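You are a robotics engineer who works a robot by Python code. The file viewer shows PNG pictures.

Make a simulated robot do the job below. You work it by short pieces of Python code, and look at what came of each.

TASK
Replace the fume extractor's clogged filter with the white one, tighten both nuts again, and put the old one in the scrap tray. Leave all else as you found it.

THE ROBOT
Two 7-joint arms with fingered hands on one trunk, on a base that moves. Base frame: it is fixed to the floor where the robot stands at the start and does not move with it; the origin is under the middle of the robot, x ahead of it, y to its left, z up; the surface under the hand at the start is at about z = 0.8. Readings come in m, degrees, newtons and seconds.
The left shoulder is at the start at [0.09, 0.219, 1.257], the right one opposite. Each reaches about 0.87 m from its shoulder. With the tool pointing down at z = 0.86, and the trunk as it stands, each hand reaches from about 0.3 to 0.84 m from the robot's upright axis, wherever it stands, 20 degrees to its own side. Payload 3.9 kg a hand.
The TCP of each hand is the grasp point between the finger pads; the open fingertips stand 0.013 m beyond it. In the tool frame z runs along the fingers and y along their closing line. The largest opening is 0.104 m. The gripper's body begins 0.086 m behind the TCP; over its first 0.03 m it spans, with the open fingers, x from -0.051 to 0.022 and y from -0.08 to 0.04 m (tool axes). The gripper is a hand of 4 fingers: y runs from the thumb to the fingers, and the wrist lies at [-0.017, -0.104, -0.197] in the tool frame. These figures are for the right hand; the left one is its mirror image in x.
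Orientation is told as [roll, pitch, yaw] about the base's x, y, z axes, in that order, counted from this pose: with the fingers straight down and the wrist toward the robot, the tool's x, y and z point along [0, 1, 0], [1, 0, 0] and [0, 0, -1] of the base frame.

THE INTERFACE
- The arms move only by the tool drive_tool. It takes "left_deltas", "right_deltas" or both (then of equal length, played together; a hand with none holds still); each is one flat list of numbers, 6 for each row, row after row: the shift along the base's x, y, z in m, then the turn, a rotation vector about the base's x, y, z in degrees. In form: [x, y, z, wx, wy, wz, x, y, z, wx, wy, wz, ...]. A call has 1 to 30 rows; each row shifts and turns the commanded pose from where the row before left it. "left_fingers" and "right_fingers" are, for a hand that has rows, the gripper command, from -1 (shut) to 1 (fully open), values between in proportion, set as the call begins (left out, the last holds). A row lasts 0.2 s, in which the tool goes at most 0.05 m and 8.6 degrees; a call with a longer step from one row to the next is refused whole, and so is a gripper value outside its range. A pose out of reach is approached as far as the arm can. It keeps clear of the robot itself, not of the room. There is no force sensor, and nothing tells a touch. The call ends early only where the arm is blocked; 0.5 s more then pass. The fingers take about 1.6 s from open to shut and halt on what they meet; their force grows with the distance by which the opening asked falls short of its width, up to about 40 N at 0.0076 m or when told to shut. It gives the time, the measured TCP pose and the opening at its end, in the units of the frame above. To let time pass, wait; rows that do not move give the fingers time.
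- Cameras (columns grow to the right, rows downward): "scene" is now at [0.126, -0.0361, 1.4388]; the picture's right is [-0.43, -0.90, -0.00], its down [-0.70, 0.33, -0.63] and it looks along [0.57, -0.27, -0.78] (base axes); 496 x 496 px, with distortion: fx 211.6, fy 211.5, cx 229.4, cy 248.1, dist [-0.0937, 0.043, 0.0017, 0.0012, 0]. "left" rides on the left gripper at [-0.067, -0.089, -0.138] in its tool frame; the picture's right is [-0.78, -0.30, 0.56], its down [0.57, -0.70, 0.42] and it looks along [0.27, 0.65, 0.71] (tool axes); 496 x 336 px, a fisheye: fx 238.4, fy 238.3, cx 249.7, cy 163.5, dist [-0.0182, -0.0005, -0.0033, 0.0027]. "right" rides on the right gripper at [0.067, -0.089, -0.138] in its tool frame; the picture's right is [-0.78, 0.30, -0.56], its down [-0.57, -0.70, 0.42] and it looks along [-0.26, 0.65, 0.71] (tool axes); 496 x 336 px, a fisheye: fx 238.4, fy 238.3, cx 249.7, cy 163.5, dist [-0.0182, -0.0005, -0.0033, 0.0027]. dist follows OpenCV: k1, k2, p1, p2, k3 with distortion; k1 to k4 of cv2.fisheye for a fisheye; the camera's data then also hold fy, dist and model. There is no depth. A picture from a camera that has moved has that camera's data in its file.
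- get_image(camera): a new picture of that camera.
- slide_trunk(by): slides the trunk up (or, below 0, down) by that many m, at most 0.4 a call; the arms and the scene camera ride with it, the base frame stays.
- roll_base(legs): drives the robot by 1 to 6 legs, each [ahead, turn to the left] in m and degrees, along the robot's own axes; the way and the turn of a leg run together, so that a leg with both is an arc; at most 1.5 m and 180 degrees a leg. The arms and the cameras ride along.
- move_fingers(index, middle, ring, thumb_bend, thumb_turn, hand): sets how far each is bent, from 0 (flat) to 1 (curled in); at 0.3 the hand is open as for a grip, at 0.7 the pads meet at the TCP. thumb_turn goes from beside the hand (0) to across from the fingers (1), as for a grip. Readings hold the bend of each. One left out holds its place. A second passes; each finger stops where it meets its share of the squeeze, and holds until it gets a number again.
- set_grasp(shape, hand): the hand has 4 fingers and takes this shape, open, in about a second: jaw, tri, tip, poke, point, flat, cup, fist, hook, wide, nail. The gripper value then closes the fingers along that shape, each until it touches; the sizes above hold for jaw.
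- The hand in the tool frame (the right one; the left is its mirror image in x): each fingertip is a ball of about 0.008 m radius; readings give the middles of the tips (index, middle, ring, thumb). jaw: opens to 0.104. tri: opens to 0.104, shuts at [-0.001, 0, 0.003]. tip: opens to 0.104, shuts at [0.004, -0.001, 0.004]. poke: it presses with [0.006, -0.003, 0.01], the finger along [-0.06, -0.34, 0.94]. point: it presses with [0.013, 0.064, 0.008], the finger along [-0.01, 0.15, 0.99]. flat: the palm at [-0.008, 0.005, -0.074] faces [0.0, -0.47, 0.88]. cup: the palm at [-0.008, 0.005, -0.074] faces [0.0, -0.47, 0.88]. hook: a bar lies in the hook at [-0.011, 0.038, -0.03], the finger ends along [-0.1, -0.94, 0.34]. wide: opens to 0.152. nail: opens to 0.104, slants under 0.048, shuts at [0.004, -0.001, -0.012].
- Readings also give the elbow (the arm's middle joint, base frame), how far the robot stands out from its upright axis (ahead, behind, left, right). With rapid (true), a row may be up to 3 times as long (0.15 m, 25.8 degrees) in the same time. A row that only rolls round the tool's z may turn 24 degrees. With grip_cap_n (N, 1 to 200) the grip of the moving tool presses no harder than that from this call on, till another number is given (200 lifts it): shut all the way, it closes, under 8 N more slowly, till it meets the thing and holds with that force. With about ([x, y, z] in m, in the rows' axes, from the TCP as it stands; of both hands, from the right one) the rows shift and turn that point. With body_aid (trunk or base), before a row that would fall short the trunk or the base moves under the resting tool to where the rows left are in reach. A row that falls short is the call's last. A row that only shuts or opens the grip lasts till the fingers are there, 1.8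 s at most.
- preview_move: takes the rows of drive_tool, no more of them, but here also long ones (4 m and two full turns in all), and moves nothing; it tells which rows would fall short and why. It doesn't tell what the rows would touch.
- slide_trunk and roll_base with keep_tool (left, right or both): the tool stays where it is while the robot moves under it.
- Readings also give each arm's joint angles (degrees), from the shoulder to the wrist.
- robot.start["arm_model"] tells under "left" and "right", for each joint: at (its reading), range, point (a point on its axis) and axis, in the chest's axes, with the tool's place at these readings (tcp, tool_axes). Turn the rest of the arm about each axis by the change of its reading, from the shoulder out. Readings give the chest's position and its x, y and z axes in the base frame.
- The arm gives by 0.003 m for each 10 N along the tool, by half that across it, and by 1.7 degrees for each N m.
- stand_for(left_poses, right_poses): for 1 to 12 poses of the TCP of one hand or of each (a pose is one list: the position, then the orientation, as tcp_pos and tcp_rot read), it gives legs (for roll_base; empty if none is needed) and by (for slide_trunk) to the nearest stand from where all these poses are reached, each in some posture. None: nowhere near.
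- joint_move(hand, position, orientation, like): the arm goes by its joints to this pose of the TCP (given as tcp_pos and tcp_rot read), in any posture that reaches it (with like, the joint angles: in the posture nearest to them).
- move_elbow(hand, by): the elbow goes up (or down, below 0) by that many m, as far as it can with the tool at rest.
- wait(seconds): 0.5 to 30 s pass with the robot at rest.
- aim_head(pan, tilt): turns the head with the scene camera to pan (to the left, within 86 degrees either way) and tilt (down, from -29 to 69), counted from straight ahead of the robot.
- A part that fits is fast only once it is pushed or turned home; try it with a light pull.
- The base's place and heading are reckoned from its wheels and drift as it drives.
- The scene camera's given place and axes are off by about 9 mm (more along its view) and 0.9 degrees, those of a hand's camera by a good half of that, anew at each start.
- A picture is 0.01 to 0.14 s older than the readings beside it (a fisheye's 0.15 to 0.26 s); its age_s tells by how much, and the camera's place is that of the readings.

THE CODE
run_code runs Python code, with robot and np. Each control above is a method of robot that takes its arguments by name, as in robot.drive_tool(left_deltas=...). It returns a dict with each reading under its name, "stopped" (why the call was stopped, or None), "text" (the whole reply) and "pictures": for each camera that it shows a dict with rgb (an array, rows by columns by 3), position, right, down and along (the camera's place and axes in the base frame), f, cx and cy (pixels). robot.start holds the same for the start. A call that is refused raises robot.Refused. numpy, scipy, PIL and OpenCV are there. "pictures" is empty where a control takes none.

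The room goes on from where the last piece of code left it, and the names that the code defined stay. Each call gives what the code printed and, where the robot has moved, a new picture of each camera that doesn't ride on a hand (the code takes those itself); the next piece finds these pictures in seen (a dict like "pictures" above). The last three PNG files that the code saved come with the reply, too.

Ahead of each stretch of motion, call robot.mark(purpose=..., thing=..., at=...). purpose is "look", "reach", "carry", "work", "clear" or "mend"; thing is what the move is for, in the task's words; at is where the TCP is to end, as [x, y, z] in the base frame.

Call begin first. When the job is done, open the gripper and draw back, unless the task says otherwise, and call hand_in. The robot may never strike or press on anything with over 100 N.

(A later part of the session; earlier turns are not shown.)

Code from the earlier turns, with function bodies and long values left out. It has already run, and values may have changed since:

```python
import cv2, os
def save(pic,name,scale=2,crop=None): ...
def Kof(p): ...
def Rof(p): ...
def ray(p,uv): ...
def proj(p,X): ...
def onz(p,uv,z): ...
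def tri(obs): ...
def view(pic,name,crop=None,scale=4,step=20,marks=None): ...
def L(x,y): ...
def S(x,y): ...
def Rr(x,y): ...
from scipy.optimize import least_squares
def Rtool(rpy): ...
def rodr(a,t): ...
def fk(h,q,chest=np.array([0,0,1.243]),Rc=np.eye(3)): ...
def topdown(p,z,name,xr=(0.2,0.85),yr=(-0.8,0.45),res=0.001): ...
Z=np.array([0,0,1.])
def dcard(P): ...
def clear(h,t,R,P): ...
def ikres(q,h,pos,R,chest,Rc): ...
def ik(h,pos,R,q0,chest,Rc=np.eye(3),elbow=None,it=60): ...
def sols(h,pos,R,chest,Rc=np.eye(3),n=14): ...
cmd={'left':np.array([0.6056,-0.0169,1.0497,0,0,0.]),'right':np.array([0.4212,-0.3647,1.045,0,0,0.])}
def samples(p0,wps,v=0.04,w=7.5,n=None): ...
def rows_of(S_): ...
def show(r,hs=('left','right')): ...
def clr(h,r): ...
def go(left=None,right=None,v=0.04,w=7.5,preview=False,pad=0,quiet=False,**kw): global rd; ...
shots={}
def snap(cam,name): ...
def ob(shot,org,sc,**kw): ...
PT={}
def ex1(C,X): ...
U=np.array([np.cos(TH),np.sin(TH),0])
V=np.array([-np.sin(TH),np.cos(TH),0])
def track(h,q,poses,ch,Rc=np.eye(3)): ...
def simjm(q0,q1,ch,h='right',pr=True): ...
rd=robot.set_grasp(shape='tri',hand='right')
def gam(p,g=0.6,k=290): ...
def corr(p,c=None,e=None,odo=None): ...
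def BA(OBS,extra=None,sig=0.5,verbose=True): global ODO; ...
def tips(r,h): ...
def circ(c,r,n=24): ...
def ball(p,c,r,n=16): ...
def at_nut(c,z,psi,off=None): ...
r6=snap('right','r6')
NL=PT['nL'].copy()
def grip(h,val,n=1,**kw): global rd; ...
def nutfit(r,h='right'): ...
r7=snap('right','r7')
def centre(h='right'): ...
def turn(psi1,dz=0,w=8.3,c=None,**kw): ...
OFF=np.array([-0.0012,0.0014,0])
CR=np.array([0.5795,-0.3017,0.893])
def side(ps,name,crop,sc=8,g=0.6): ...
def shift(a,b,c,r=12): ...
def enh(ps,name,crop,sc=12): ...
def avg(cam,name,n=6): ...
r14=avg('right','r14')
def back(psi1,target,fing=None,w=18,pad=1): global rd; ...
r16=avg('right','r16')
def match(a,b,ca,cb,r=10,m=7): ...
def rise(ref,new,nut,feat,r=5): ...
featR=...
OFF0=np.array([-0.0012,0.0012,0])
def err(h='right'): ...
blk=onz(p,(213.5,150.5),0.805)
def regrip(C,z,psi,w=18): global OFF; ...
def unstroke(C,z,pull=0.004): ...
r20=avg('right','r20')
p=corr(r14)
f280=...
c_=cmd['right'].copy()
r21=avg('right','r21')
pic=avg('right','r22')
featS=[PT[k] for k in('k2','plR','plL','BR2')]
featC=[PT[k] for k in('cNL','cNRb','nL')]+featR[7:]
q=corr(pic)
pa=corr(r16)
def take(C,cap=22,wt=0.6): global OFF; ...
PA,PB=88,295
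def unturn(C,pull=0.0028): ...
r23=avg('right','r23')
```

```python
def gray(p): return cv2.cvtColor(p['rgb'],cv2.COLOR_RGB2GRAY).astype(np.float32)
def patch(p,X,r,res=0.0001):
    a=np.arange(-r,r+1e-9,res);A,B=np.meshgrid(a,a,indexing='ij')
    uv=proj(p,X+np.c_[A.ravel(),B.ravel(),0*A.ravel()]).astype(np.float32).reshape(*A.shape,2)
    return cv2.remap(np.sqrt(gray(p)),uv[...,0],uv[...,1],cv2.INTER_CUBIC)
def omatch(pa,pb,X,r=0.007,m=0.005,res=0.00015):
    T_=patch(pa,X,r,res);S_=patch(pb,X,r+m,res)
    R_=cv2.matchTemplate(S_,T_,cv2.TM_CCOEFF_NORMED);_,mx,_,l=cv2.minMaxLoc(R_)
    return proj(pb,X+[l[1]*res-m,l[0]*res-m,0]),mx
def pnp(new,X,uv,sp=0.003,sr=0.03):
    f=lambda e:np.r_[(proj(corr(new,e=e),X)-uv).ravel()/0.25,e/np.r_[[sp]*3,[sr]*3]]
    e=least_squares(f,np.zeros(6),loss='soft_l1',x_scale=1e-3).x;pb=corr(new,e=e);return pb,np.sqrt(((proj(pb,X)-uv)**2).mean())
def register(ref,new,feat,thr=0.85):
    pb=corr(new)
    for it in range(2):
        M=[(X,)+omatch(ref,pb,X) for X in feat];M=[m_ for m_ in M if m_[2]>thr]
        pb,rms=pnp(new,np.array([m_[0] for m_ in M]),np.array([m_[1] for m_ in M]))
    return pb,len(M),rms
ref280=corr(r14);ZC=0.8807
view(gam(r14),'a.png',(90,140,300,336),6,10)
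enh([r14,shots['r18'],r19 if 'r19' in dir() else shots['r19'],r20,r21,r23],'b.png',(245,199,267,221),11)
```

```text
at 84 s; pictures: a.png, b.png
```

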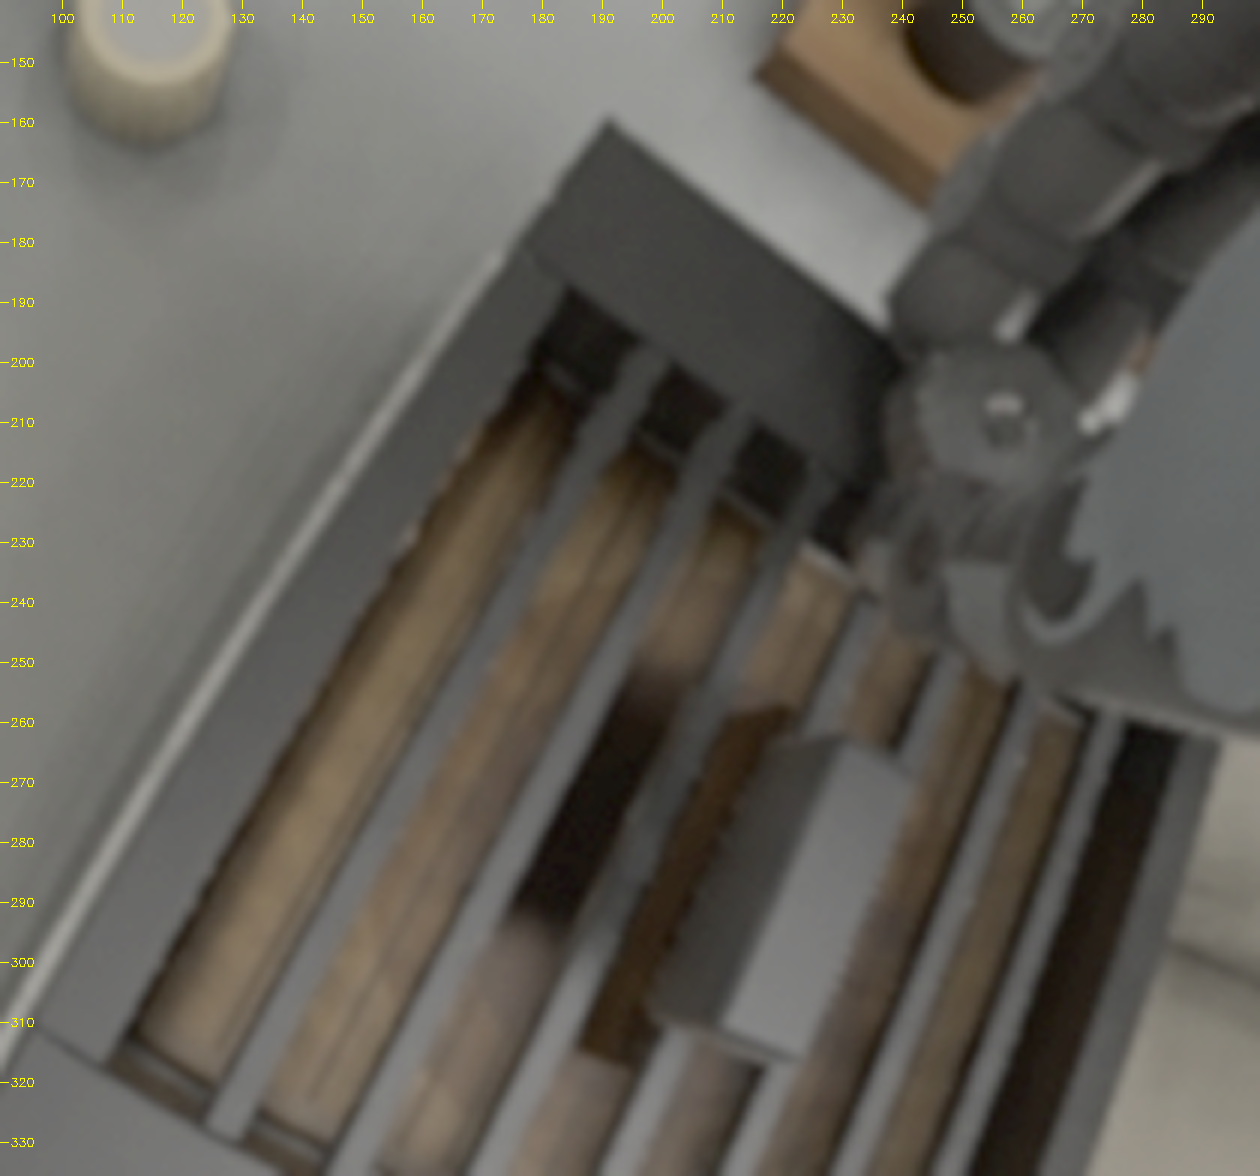

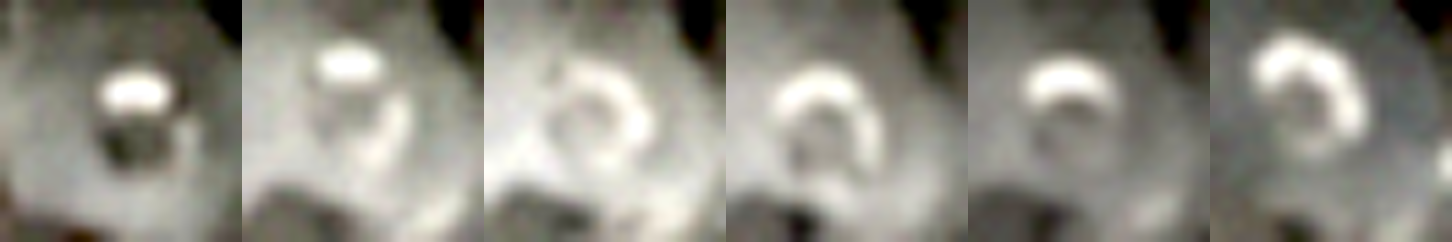

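```python
def P6(x,y): return (90+(x+.5)/6-.5,140+(y+.5)/6-.5)
fc280=[onz(ref280,P6(*a),ZC) for a in[(610,118),(568,286),(672,358),(762,420),(110,1065),(240,1140),(300,1170)]]+[onz(ref280,P6(*a),0.894) for a in[(722,1025),(800,1058),(842,735)]]
def tcp_of(p,q): # TCP implied by the registered camera q of shot p
    p0=corr(p);t=np.array(p['rd'][p['cam']+'_tcp_pos']);return q['position']+Rof(q)@(Rof(p0).T@(t-p0['position']))
for s_,cz in(('r10',.894),('r13',.8965),('r14',.8965),('r15',.8945),('r18',.8985),('r19',.899),('r20',.905),('r21',.898),('r23',.8978)):
    q,n,rms=register(ref280,shots[s_],fc280);print(s_,n,'%.2f'%rms,'cmd z',cz,'read',shots[s_]['rd']['right_tcp_pos'],'vs cover',tcp_of(shots[s_],q))
```

```text
r10 9 0.25 cmd z 0.894 read [0.5802, -0.303, 0.8923] vs cover [ 0.58   -0.3048  0.8916]
r13 9 1.21 cmd z 0.8965 read [0.5838, -0.2999, 0.8934] vs cover [ 0.5832 -0.3023  0.8903]
r14 10 0.00 cmd z 0.8965 read [0.5837, -0.3009, 0.8934] vs cover [ 0.5837 -0.3009  0.8934]
r15 10 1.62 cmd z 0.8945 read [0.5801, -0.2989, 0.8937] vs cover [ 0.5809 -0.2997  0.8927]
r18 10 2.71 cmd z 0.8985 read [0.5815, -0.3015, 0.8946] vs cover [ 0.5807 -0.3024  0.8955]
r19 10 0.51 cmd z 0.899 read [0.5819, -0.3009, 0.8976] vs cover [ 0.5794 -0.3032  0.8956]
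r20 10 2.57 cmd z 0.905 read [0.5803, -0.3005, 0.9007] vs cover [ 0.5791 -0.3038  0.8942]
r21 10 2.56 cmd z 0.898 read [0.5802, -0.3006, 0.8958] vs cover [ 0.5802 -0.3008  0.8944]
r23 4 0.08 cmd z 0.8978 read [0.579, -0.303, 0.8956] vs cover [ 0.5779 -0.304   0.8946]
at 84 s; pictures: none, as the robot has not moved
```

```python
def measR(name):
    pic=avg('right',name,4);print(' ',rise(r16,pic,PT['nR'],featC,r=14),'err',err());return pic
regrip(CR,0.8955,90);pic=measR('r24');unturn(CR,0.003)
r25=avg('right','r25');enh([r16,shots['r22'],pic,r25],'a.png',(230,186,276,234),8)
```

```text
n 5 rms 0.17 d [ 0.875 -1.25 ] rise 1.57 mm (0.96) err [-1.7523 -0.9169 -0.7   ]
  grip shift [ 1.9 -0.6] z 0.8955 w 0.0169 prior [0.7 1.8] fit [-2.0357 -0.24  ] C [ 0.5806 -0.3027]
  end err [-0.1035  0.0872 -2.6   ] rose 0.4 w 0.0143 elb [0.4142, -0.3962, 1.3615] clr 0.051 None
at 96 s; pictures: scene, a.png
```

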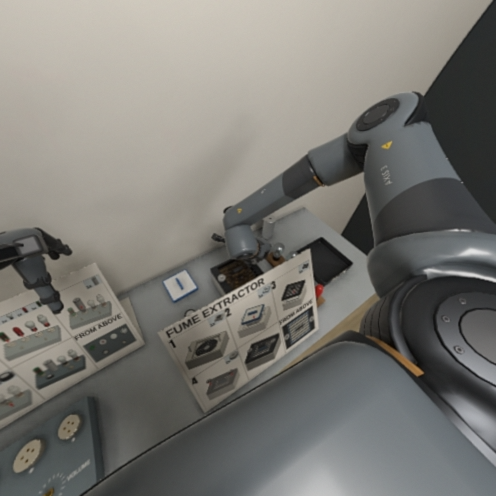

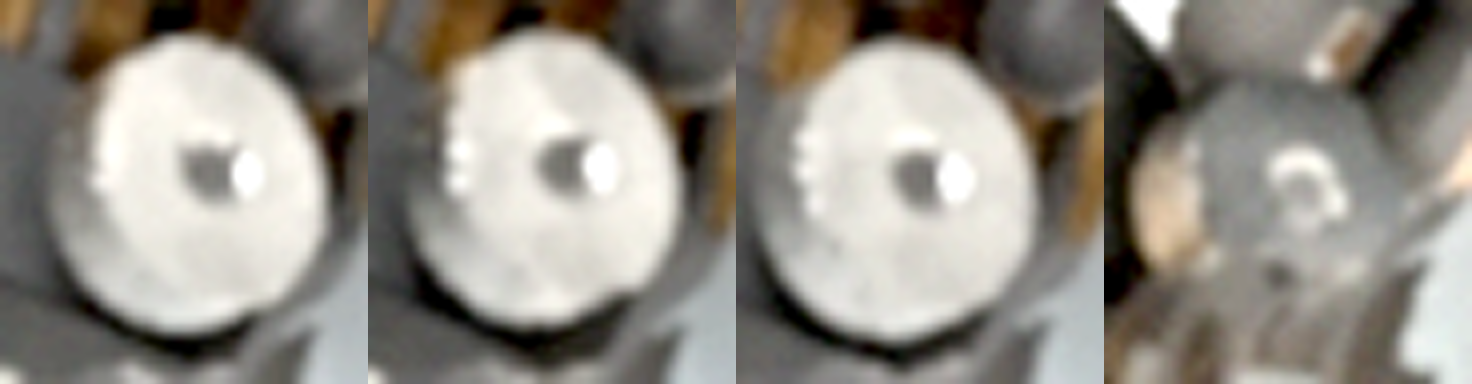

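```python
ZG=0.8955
for i in range(2):
    ZG+=0.0005
    regrip(CR,ZG,90);pic=measR('r%d'%(26+i));unturn(CR,0.0032)
    if err()[2]>-1.8 or rd['stopped']: break
r25=avg('right','r25');enh([r16,pic,r25],'a.png',(220,176,286,244),7)
```

```text
n 5 rms 0.15 d [ 1.5   -1.125] rise 2.17 mm (0.99) err [-0.5937 -0.1929 -0.6   ]
  grip shift [-0.2 -0.2] z 0.8953 w 0.0205 prior [-1.4  1.4] fit [-0.7031  1.93  ] C [ 0.5802 -0.3024]
  end err [-0.3394 -0.8829 -5.    ] rose -1.1 w 0.0185 elb [0.4119, -0.3975, 1.3622] clr 0.048 None
  n 5 rms 0.21 d [ 2.75  -1.375] rise 3.70 mm (0.97) err [-0.3756 -1.2109 -1.4   ]
  grip shift [-1.   1.6] z 0.8941 w 0.0166 prior [-2.2 -0.4] fit [-1.7537  1.0435] C [ 0.5799 -0.3015]
  end err [-0.862 -0.816 -2.3  ] rose 3.3 w 0.0156 elb [0.4116, -0.3961, 1.361] clr 0.050 None
at 120 s; pictures: scene, a.png
```

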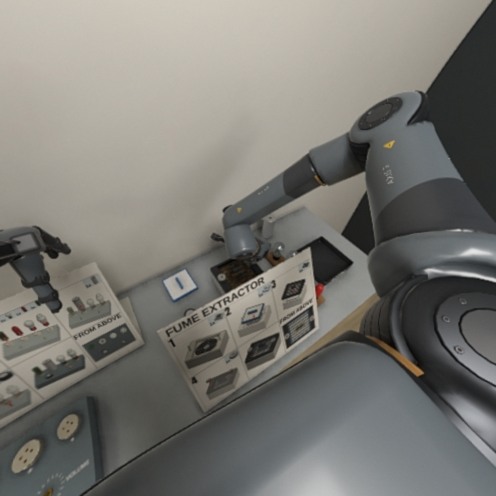

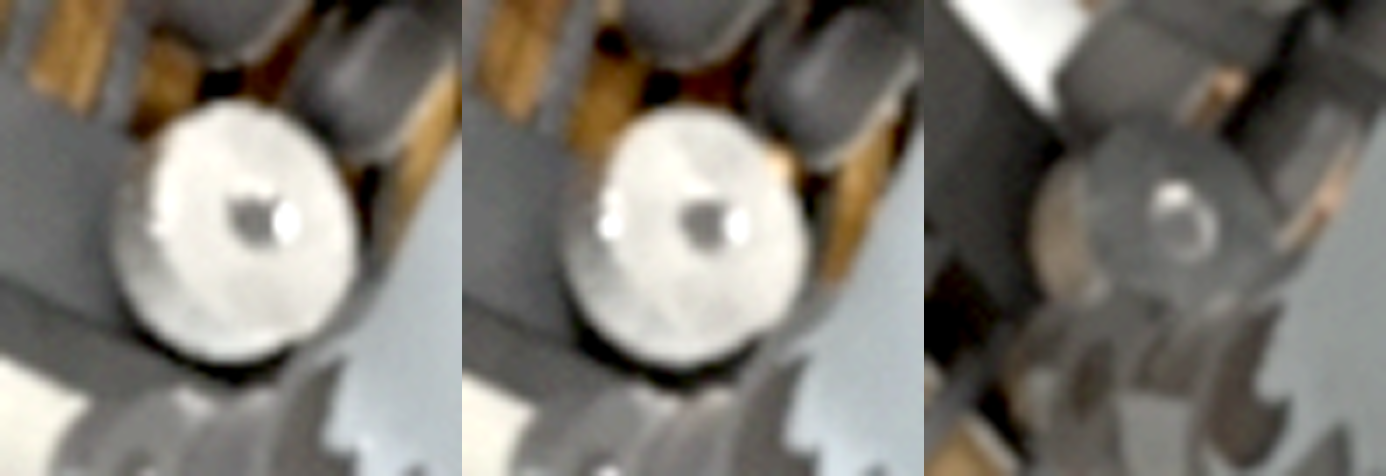

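```python
def flow(a,b,X,r=9):
    pa=corr(a);c=proj(pa,X);d=match(a,b,c,c,r=r,m=8)[0]-c;J=proj(pa,X-[0,0,.001])-c
    return round(float(d@J/(J@J)),1),np.round(d,1).tolist()
def pulltest(dz=0.0025):
    A=avg('right','A',4);c_=cmd['right'].copy();c_[2]+=dz;go(right=[c_],v=0.003,pad=2,quiet=True);B=avg('right','B',4)
    o={'cFR':flow(A,B,fc280[0]),'slot':flow(A,B,fc280[2]),'slot2':flow(A,B,fc280[3],6),'hnd':flow(A,B,fc280[9]),'blk':flow(A,B,blk),'k1':flow(A,B,PT['k1']),'nut':flow(A,B,np.r_[CR[:2],0.899],7)}
    print('  pull',o,'err',err());return o
o=pulltest();side([shots['A'],shots['B']],'a.png',(170,140,290,260),6)
```

```text
pull {'cFR': (1.4, [-1.0, 0.5]), 'slot': (1.3, [-1.1, 0.1]), 'slot2': (1.5, [-1.4, -0.1]), 'hnd': (2.0, [-1.5, -0.1]), 'blk': (1.8, [-0.9, 0.4]), 'k1': (1.1, [-0.4, 0.5]), 'nut': (-0.1, [-0.1, -0.4])} err [-0.362 -1.216 -2.2  ]
at 121 s; pictures: scene, a.png
```

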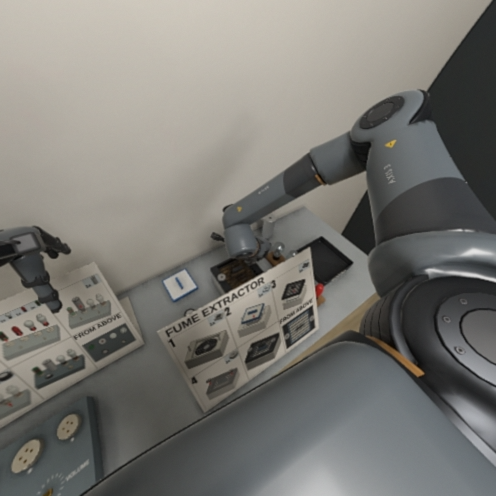

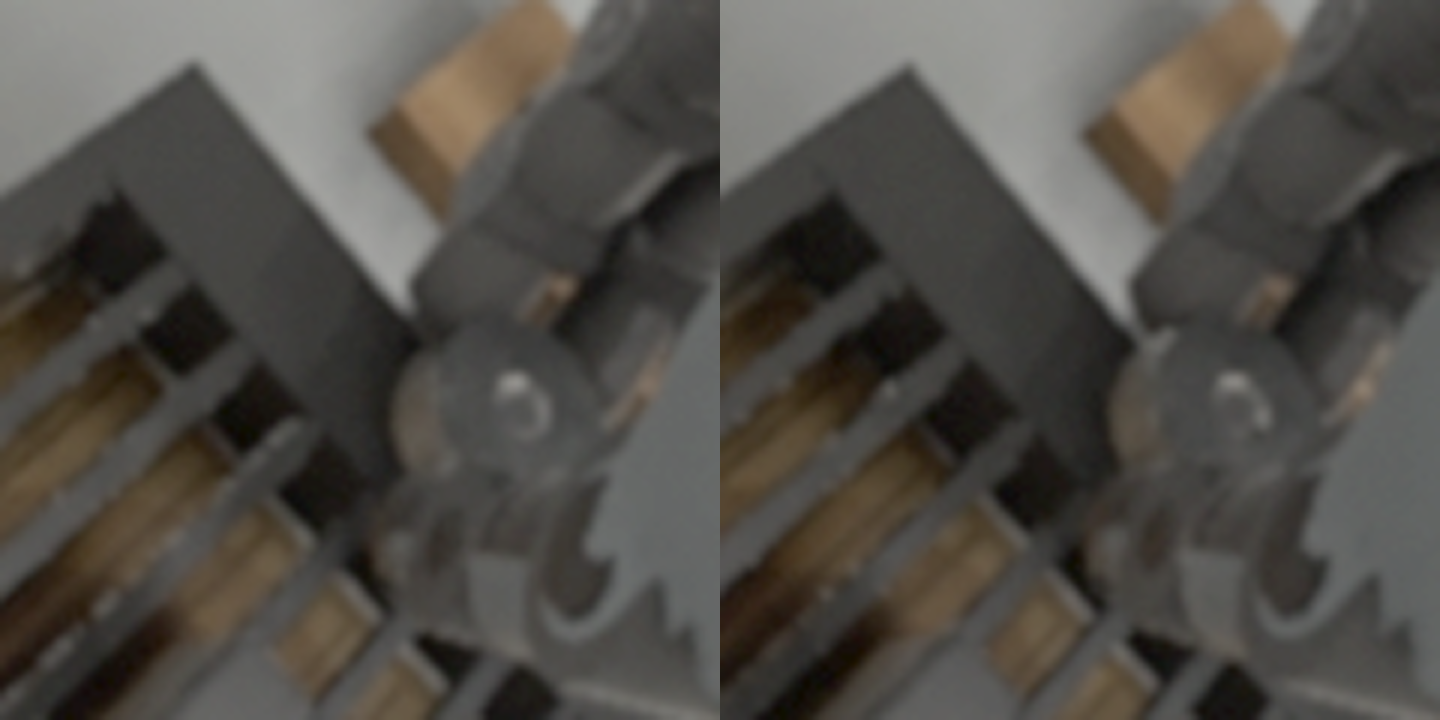

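```python
robot.mark(purpose='carry',thing='right nut',at=[0.58,-0.30,0.925])
o=pulltest(0.004)
if o['cFR'][0]>2.5:
    c_=cmd['right'].copy();HOLD_R=c_.copy();c_[2]=0.928;go(right=[c_],v=0.007,pad=2);print(err())
r28=avg('right','r28');view(gam(r28),'a.png',(150,130,310,300),7,10)
```

```text
pull {'cFR': (4.2, [-1.8, 2.6]), 'slot': (4.0, [-1.9, 2.0]), 'slot2': (3.9, [-1.8, 2.2]), 'hnd': (3.0, [-1.9, 0.9]), 'blk': (4.1, [-1.4, 1.6]), 'k1': (4.2, [-0.5, 2.2]), 'nut': (-0.1, [0.1, 0.0])} err [-0.262 -1.016 -2.4  ]
t 123.9 stopped None chest [0.0998, -0.0003, 1.2912]
  right [0.5801, -0.3002, 0.9258] [-0.1, -0.2, -64.8] w 0.015 elb [0.3987, -0.408, 1.3787] q [96.1, 65.8, -123.6, 108.2, -118.4, 70.2, -43.5] clr 0.059
[-1.362  0.084 -2.2  ]
at 124 s; pictures: scene, a.png
```

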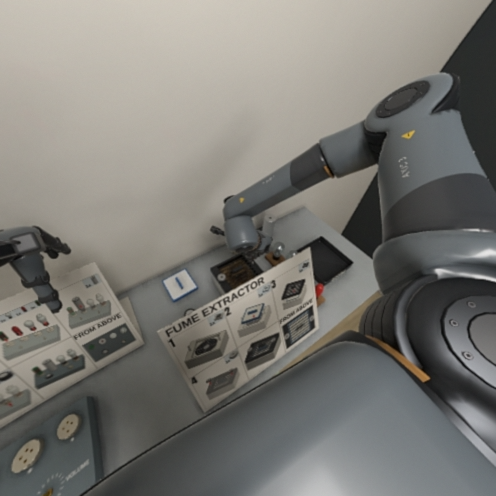

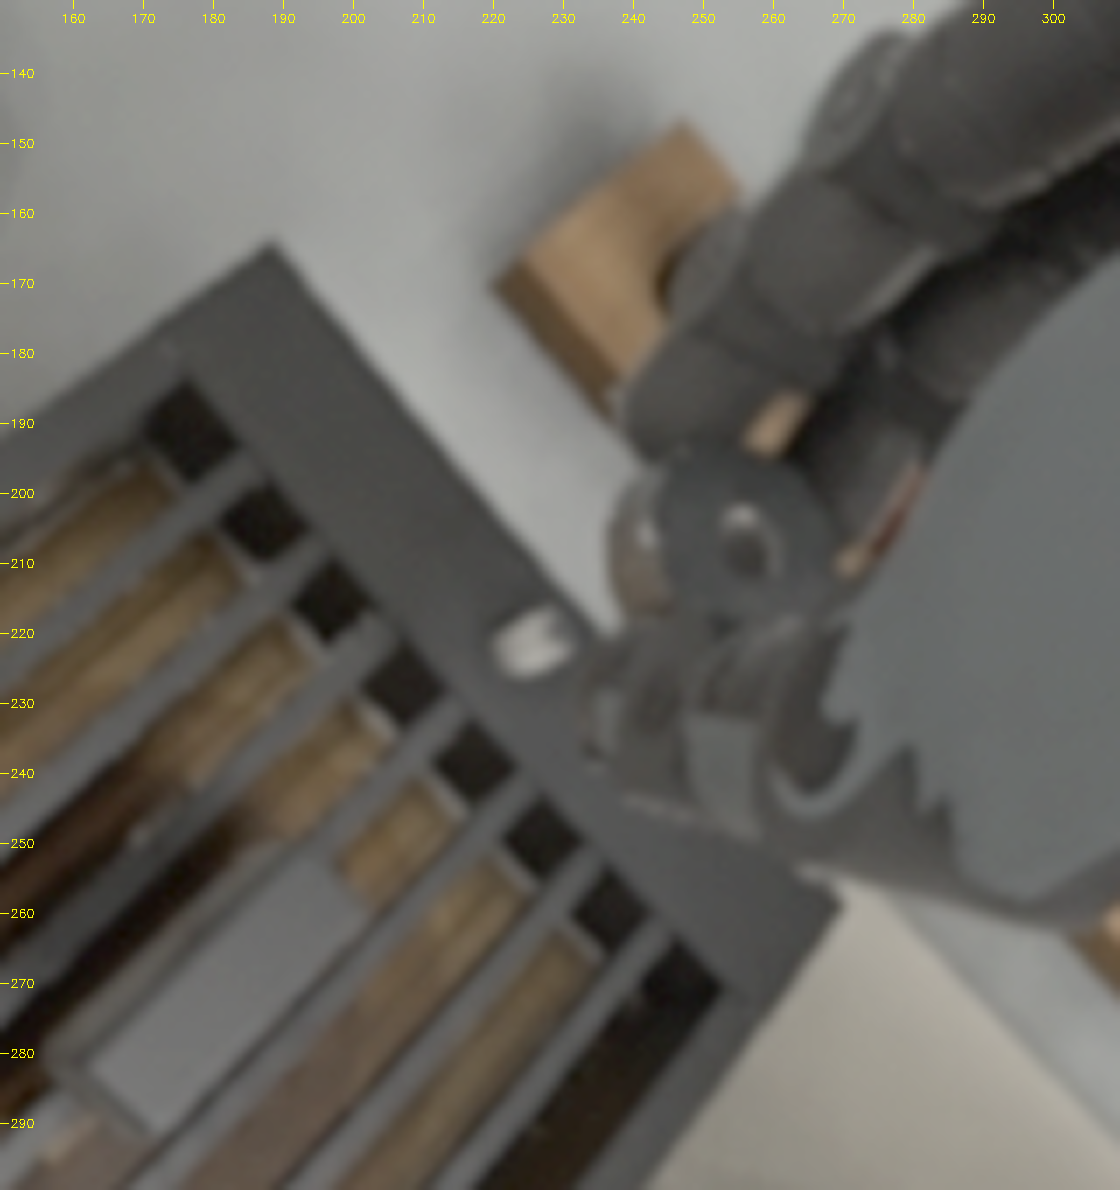

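```python
def uvz(u,v,z): return U*u+V*v+Z*z
def simpath(h,wps,v=0.04,w=7.5):
    S_=samples(cmd[h],wps,v,w);o=track(h,np.array(rd[h+'_joint angles']),S_,np.array(rd['chest position']))
    print(len(o),'of',len(S_),'min clr %.3f'%min(x[2] for x in o),'end q',np.round(o[-1][1]),'elb',o[-1][3]);return o
SP1=uvz(0.50,-0.175,0);SP2=uvz(0.562,-0.175,0)
W=[[0.565,-0.25,0.945,0,0,262],[0.53,-0.15,0.935,0,0,205],at_nut(SP1,0.90,187),at_nut(SP1,0.83,187)]
simpath('right',W);go(right=W,preview=True)
robot.mark(purpose='carry',thing='right nut: set it on the bench',at=at_nut(SP1,0.814,187)[:3])
go(right=W,v=0.03,pad=2)
r29=avg('right','r29');view(gam(r29),'a.png',scale=3)
```

```text
20 of 20 min clr 0.061 end q [  72.   36. -108.   69.  -63.   79.   30.] elb [ 0.4553 -0.3094  1.2307]
19 every row is in reach
right fingertips at the last pose, as now bent (base frame): [[0.503, -0.127, 0.823], [0.5, -0.109, 0.823], [0.518, -0.087, 0.892], [0.534, -0.114, 0.825]]
t 128.2 stopped None chest [0.1003, -0.0, 1.2955]
  right [0.5171, -0.1174, 0.8261] [0.0, -0.3, -172.9] w 0.015 elb [0.4501, -0.3061, 1.2264] q [70.3, 34.8, -106.7, 67.1, -63.4, 80.0, 29.6] clr 0.085
at 128 s; pictures: scene, a.png
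```

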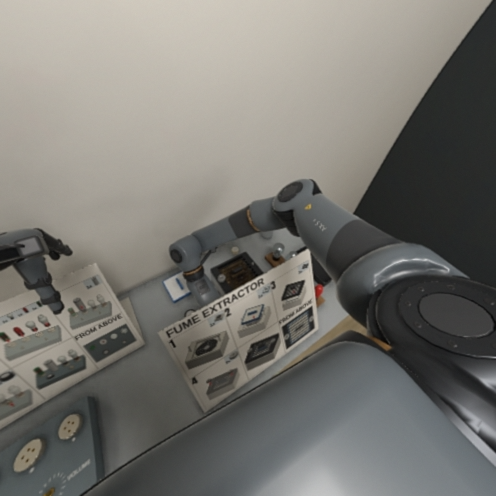

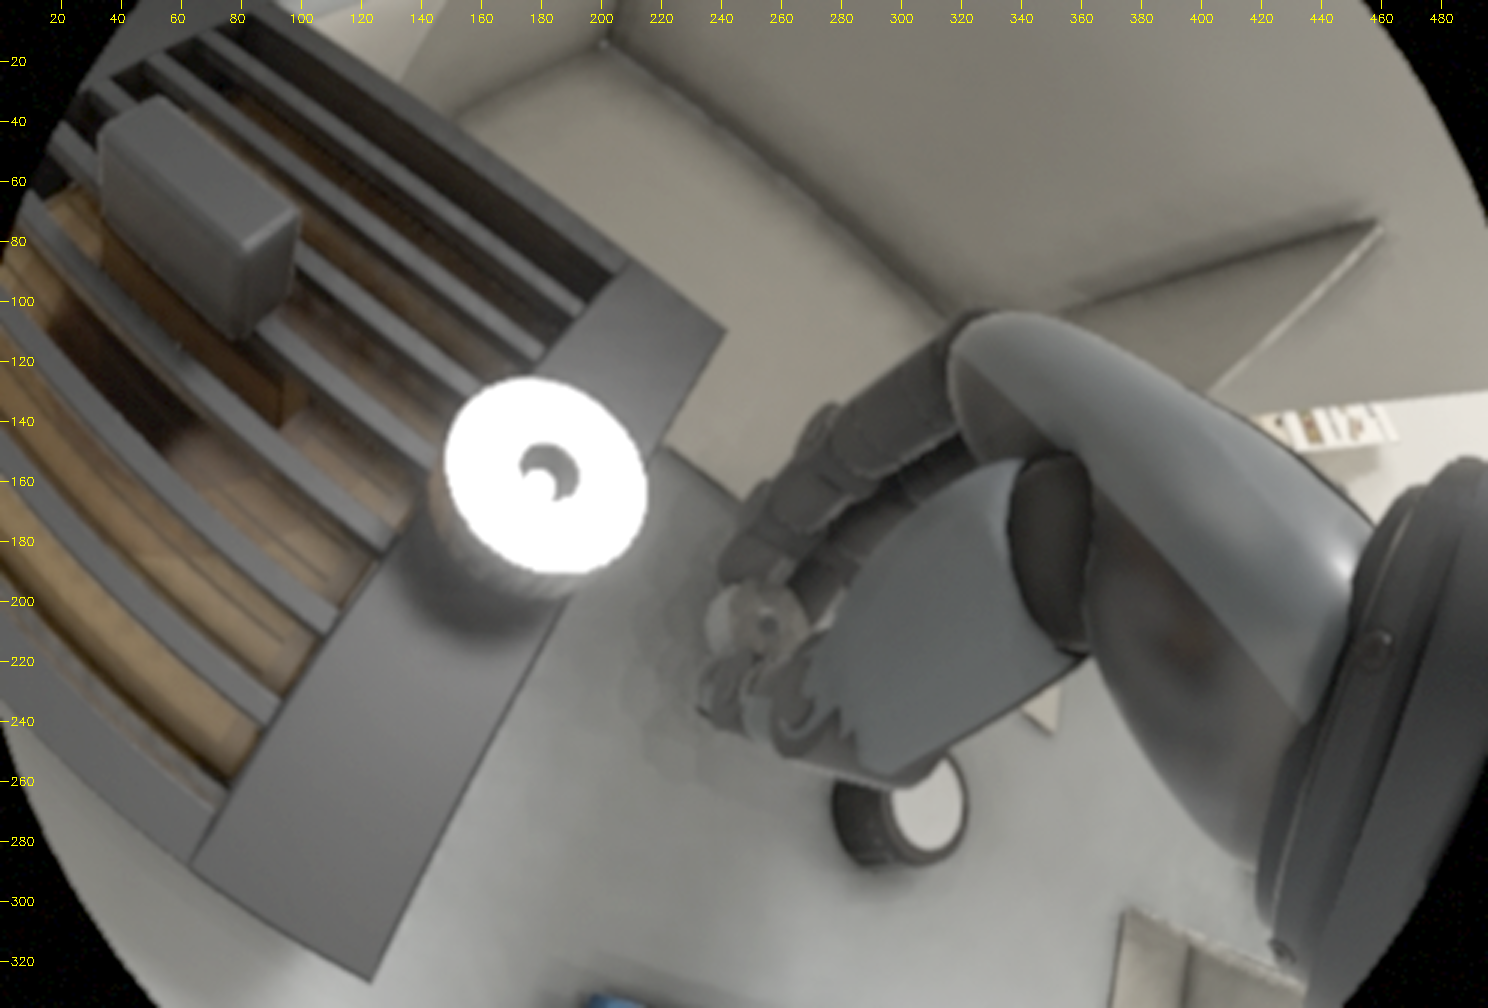

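```python
c_=cmd['right'].copy();c_[2]-=0.0135
go(right=[c_],v=0.006,pad=2);print(err())
r30=avg('right','r30')
print({k:flow(r29,r30,X) for k,X in {'cNL':PT['cNL'],'k2':PT['k2'],'plL':PT['plL'],'nut':np.r_[SP1[:2],0.828]}.items()} if False else '')
side([r29,r30],'a.png',(200,160,300,270),7)
```

```text
t 129.7 stopped None chest [0.1002, -0.0, 1.2955]
  right [0.5171, -0.1173, 0.8136] [0.0, -0.3, -172.9] w 0.015 elb [0.4516, -0.3031, 1.218] q [69.0, 33.4, -107.0, 64.7, -63.7, 79.4, 28.5] clr 0.078
[-0.6008  0.0305 -2.9   ]
at 130 s; pictures: scene, a.png
```

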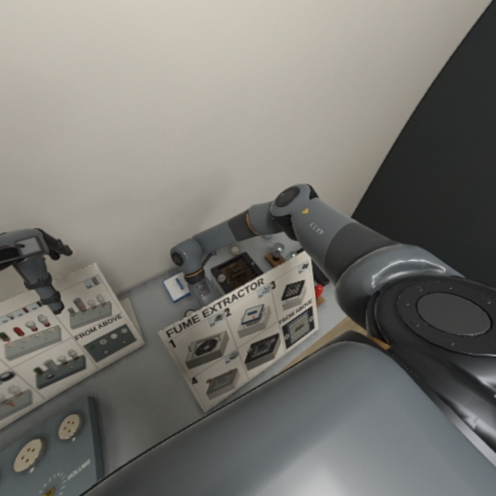

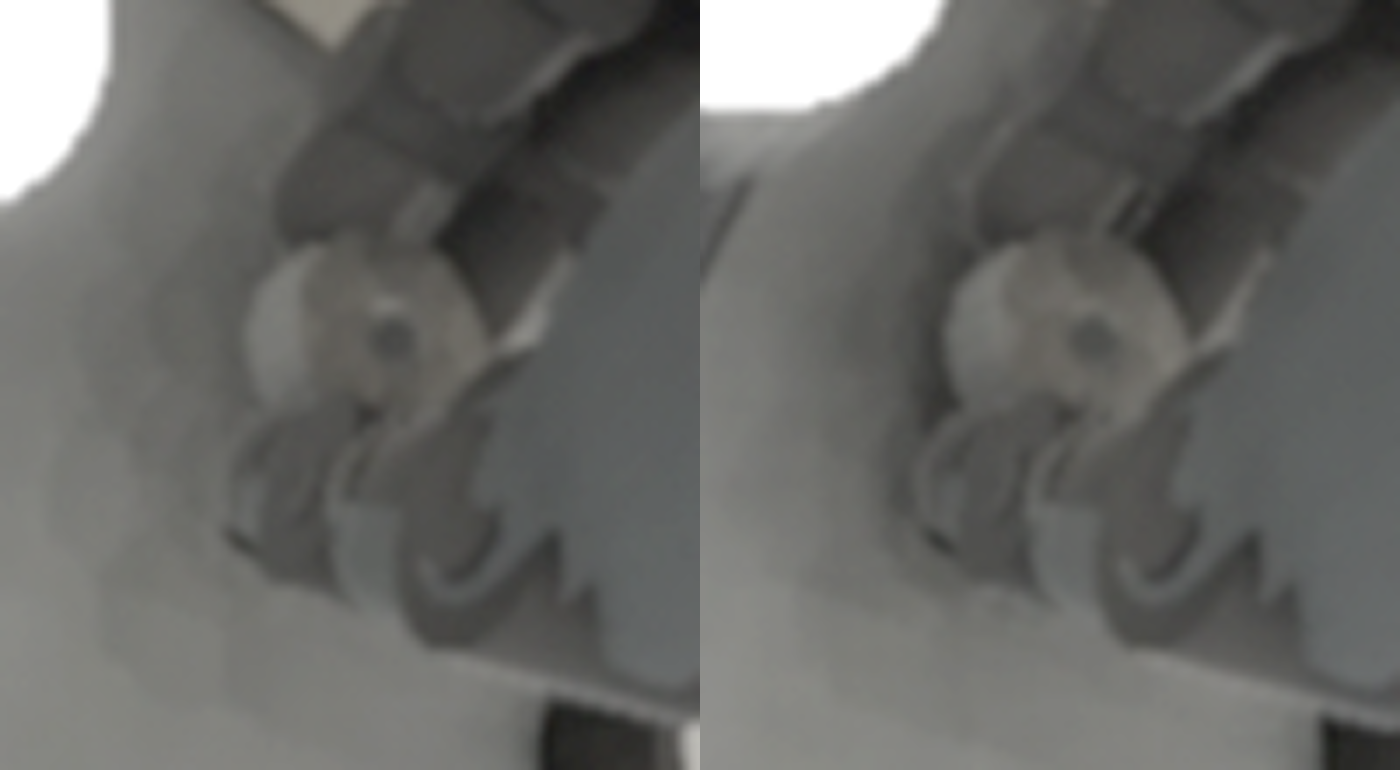

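```python
c_=cmd['right'].copy();c_[2]-=0.001
go(right=[c_]);robot.mark(purpose='clear',thing='right nut',at=[0.517,-0.117,0.92])
grip('right',-0.2,n=2);show(rd,['right']);REST1=cmd['right'].copy()
r31=avg('right','r31');side([r30,r31],'a.png',(200,160,300,270),7);view(gam(r31),'b.png',scale=3)
```

```text
t 130.1 stopped None chest [0.1002, -0.0, 1.2955]
  right [0.5174, -0.1173, 0.8135] [0.0, -0.3, -172.9] w 0.015 elb [0.4516, -0.3031, 1.218] q [69.0, 33.4, -107.0, 64.6, -63.7, 79.4, 28.4] clr 0.078
t 132.0 stopped None chest [0.1004, -0.0, 1.2955]
  right [0.5169, -0.118, 0.8122] [0.0, -0.3, -172.9] w 0.0324 elb [0.4542, -0.3001, 1.2182] q [68.9, 33.3, -107.0, 64.5, -63.7, 79.4, 28.5] clr 0.078
at 132 s; pictures: scene, a.png, b.png
```

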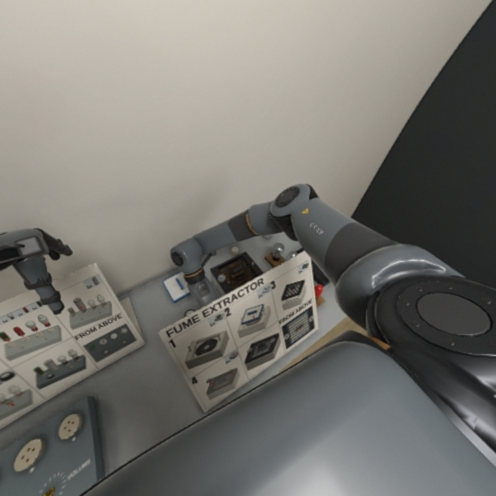

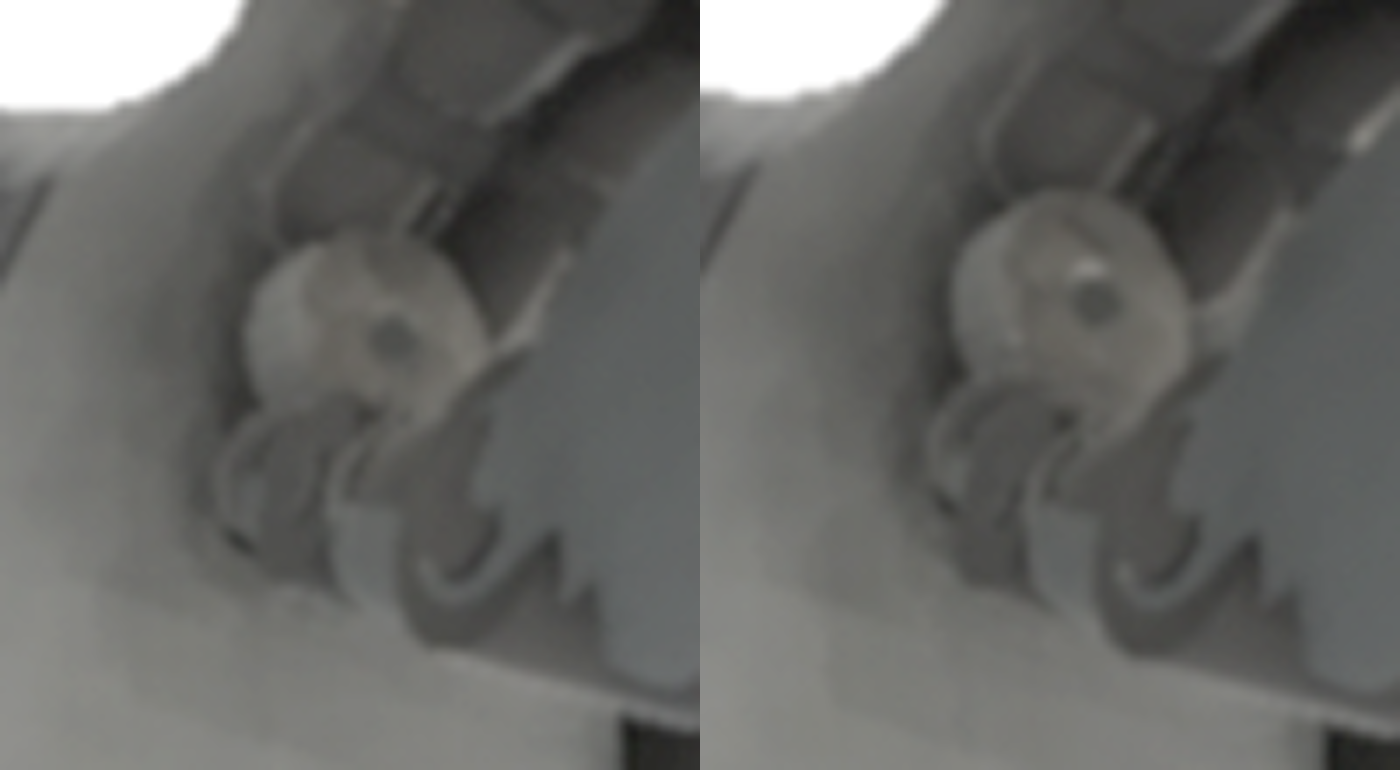

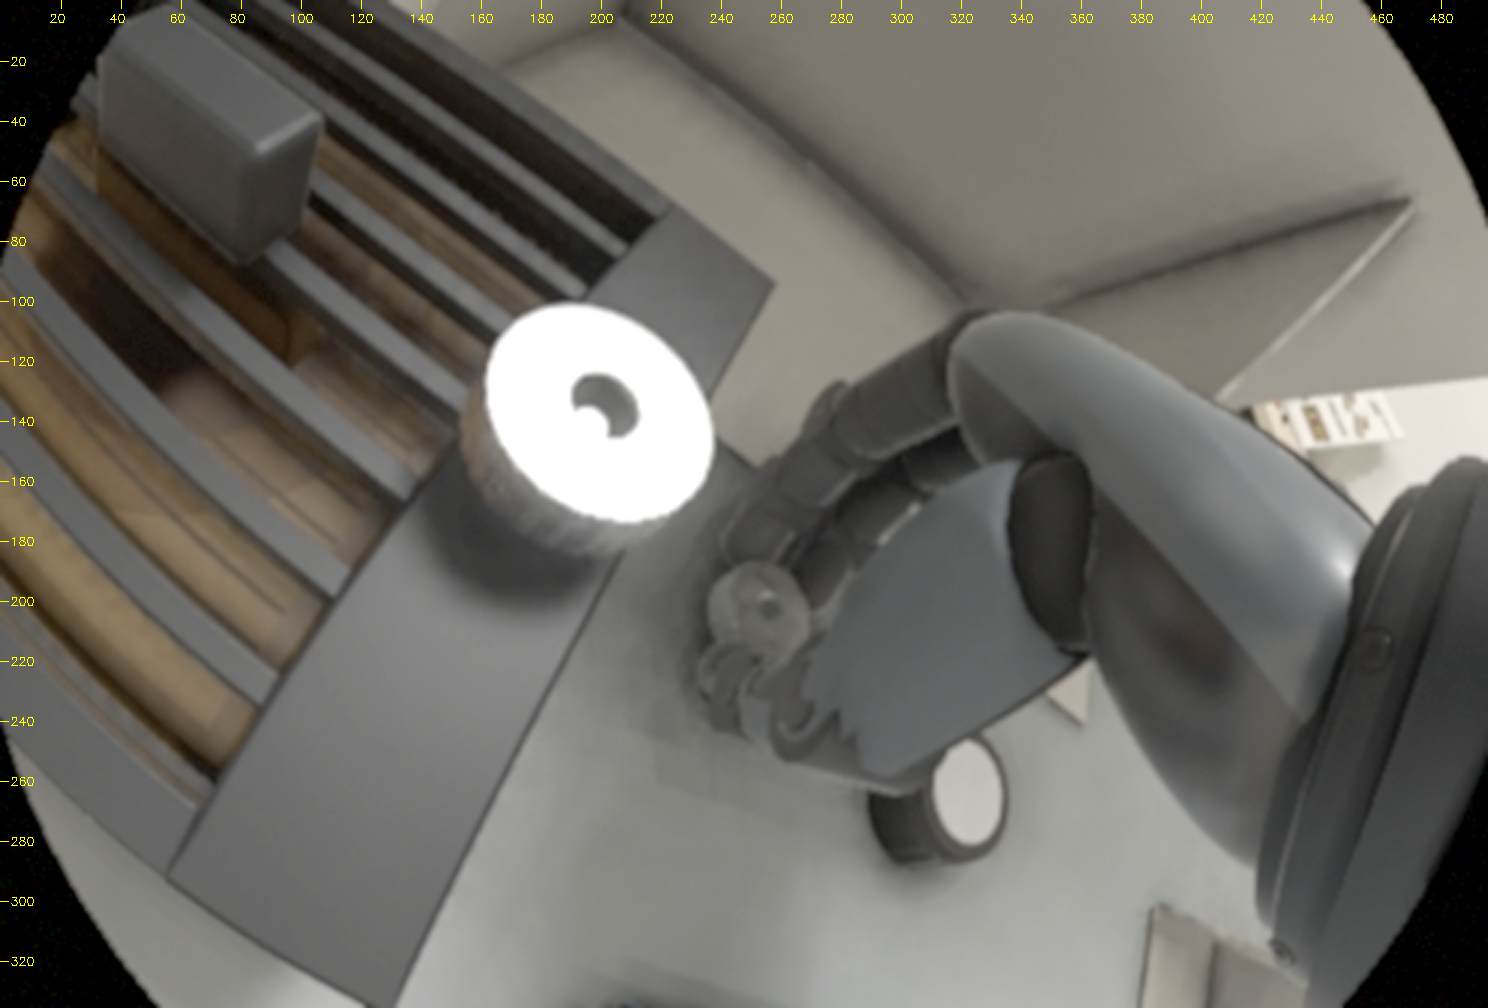

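```python
c_=cmd['right'].copy();c_[2]+=0.006
go(right=[c_],v=0.003,pad=1);r32=avg('right','r32');print(rd['right_fingertips'])
def resync(h='right'):
    cmd[h][:3]=rd[h+'_tcp_pos']
OFF=OFF0.copy()
NLest=onz(corr(r29),(182.5,157.5),0.8945);print(NLest,onz(corr(r30) ,(201.5,135),0.8945),PT['nL'])
cmd['right'][2]-=0.003
robot.mark(purpose='reach',thing='left nut',at=at_nut(NL,0.893,90)[:3])
W=[[0.517,-0.117,0.90,0,0,187],[0.53,-0.135,0.935,0,0,160],at_nut(NL,0.925,100),at_nut(NL,0.915,90)]
simpath('right',W);go(right=W,v=0.03,pad=2);print(err())
r33=avg('right','r33');p=corr(r33)
view(gam(r33),'a.png',(120,100,330,320),5,10,proj(p,circ(PT['nL'],0.013)));side([r31,r32],'b.png',(200,160,300,270),7)
```

```text
t 133.7 stopped None chest [0.1002, -0.0, 1.2955]
  right [0.5172, -0.1174, 0.8188] [0.0, -0.3, -172.9] w 0.0417 elb [0.4536, -0.3049, 1.2226] q [69.5, 34.0, -106.8, 65.8, -63.7, 79.6, 29.0] clr 0.081
[[0.009, 0.0295, 0.0042], [-0.0109, 0.0295, 0.0041], [-0.0305, -0.0071, -0.0545], [-0.0005, -0.0297, 0.0025]]
[ 0.5658 -0.1772  0.8945] [ 0.5634 -0.1763  0.8945] [ 0.5633 -0.1781  0.8949]
19 of 19 min clr 0.034 end q [  64.   75. -100.   96.  -42.   38.   87.] elb [ 0.3488 -0.4617  1.2954]
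t 137.7 stopped None chest [0.0983, -0.0002, 1.2937]
  right [0.5609, -0.179, 0.916] [0.2, 0.1, 90.2] w 0.0417 elb [0.349, -0.4635, 1.2937] q [64.6, 74.8, -99.7, 96.6, -41.7, 38.6, 87.6] clr 0.032
[-1.1957  0.3462  1.    ]
at 138 s; pictures: scene, a.png, b.png
```

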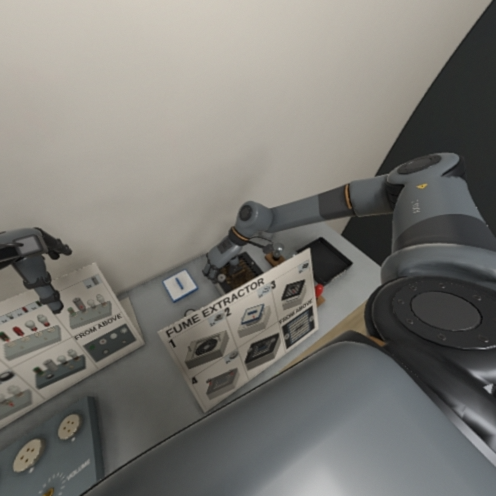

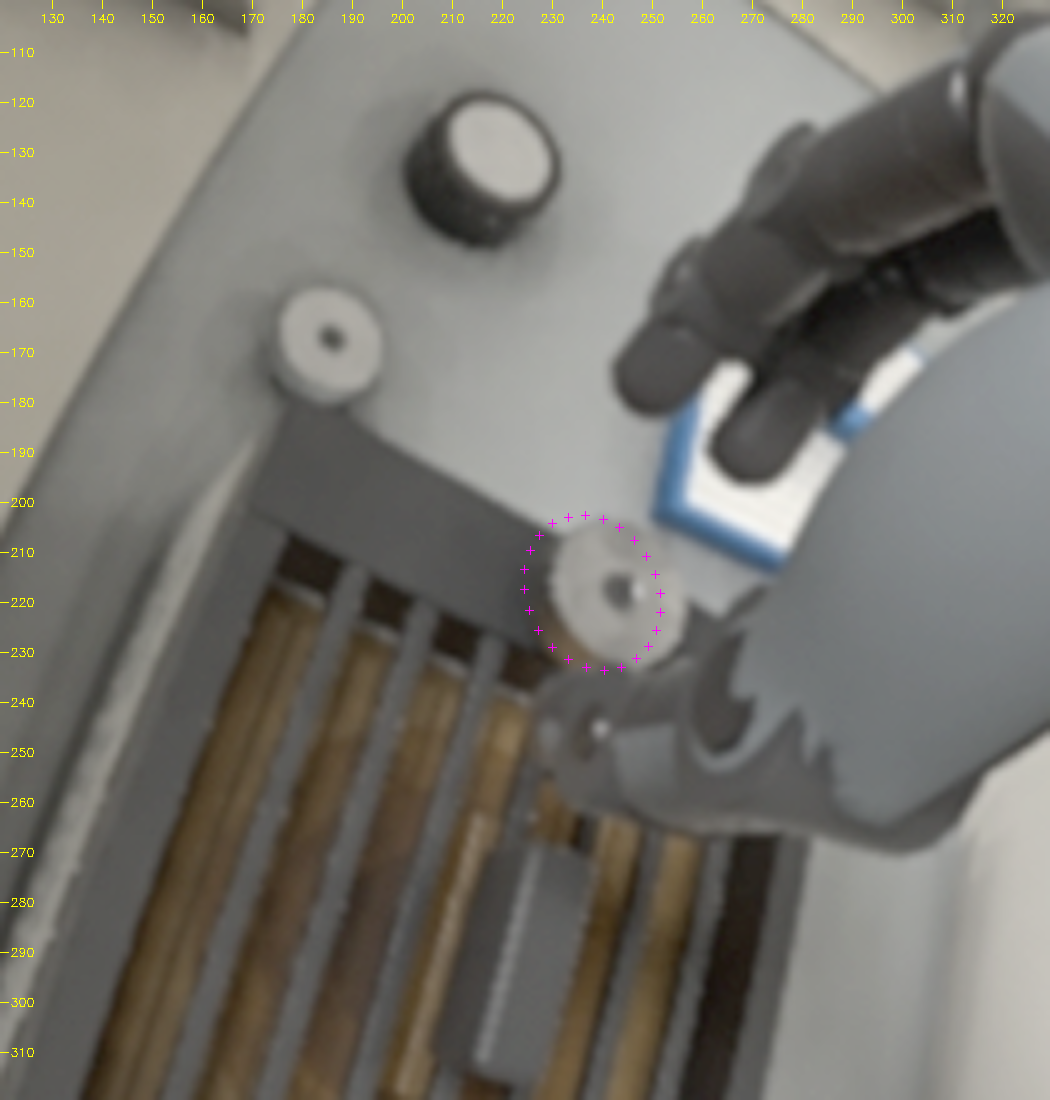

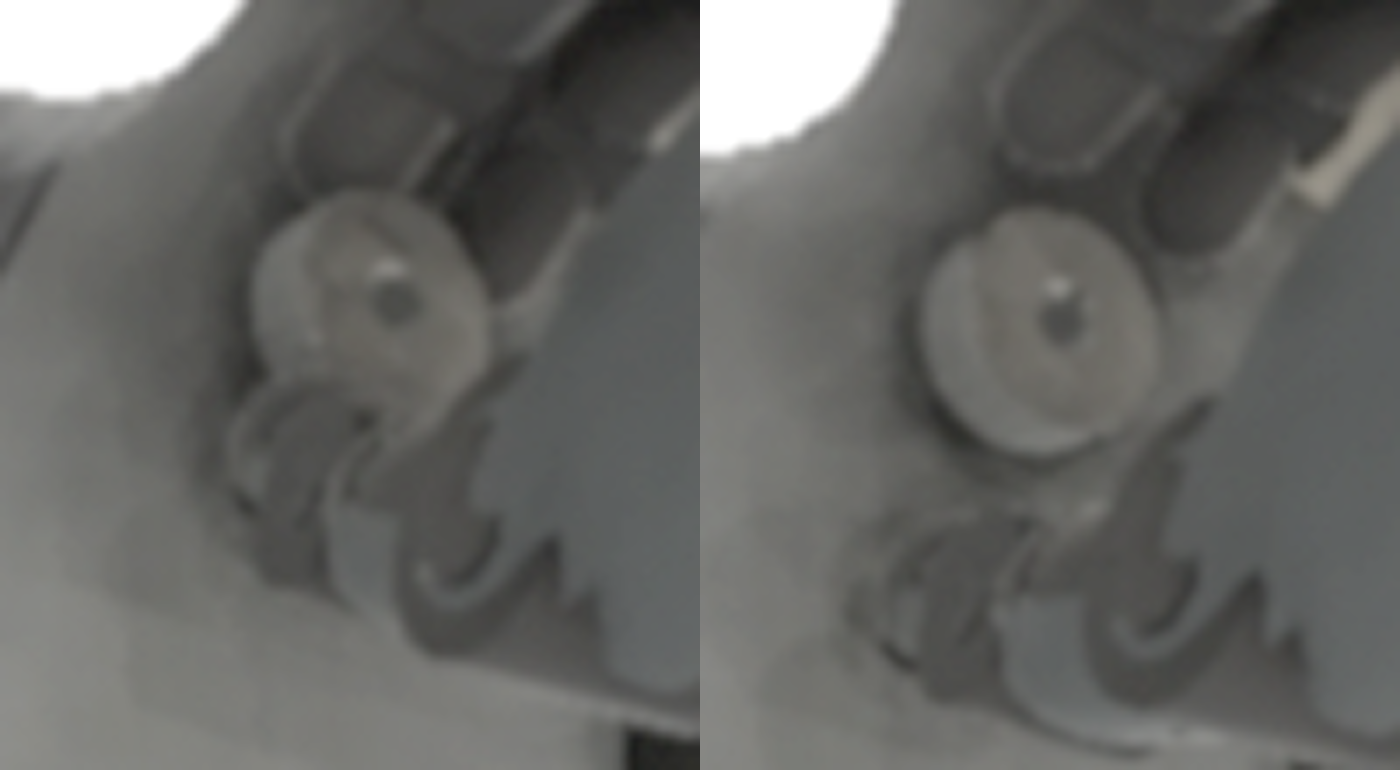

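```python
def intool(p,uv,z):
    t=np.array(p['rd'][p['cam']+'_tcp_pos']);return Rtool(p['rd'][p['cam']+'_tcp_rot']).T@(onz(corr(p),uv,z)-t)
o6=intool(r6,(237.4,216.2),0.8945);o7=intool(r7,(253.2,209.7),0.8945);o33=intool(r33,(243.3,218.0),0.8945);print(o6,o7,o33)
d=Rtool([0,0,90])@((o33-o6)*[1,1,0]);print(d)
CL=cmd['right'][:3]+Rtool([0,0,90])@OFF0+d;print(CL)
go(right=[at_nut(CL,0.912,90),at_nut(CL,0.8925,90)],v=0.01,pad=2);print(err())
r34=avg('right','r34');view(gam(r34),'a.png',(200,160,300,270),8,10,[(253.2,209.7)])
```

```text
[-0.0013  0.0028  0.0192] [-0.0008  0.0027 -0.0025] [-0.0067  0.0035  0.0215]
[0.0055 0.0007 0.    ]
[ 0.5688 -0.1774  0.915 ]
t 139.2 stopped None chest [0.0989, -0.0012, 1.2988]
  right [0.5677, -0.179, 0.8925] [0.2, 0.1, 90.2] w 0.0417 elb [0.3566, -0.4555, 1.2837] q [62.8, 71.2, -100.6, 92.4, -39.6, 37.5, 84.2] clr 0.047
[ 0.1196 -0.3556 -0.    ]
at 139 s; pictures: scene, a.png
```

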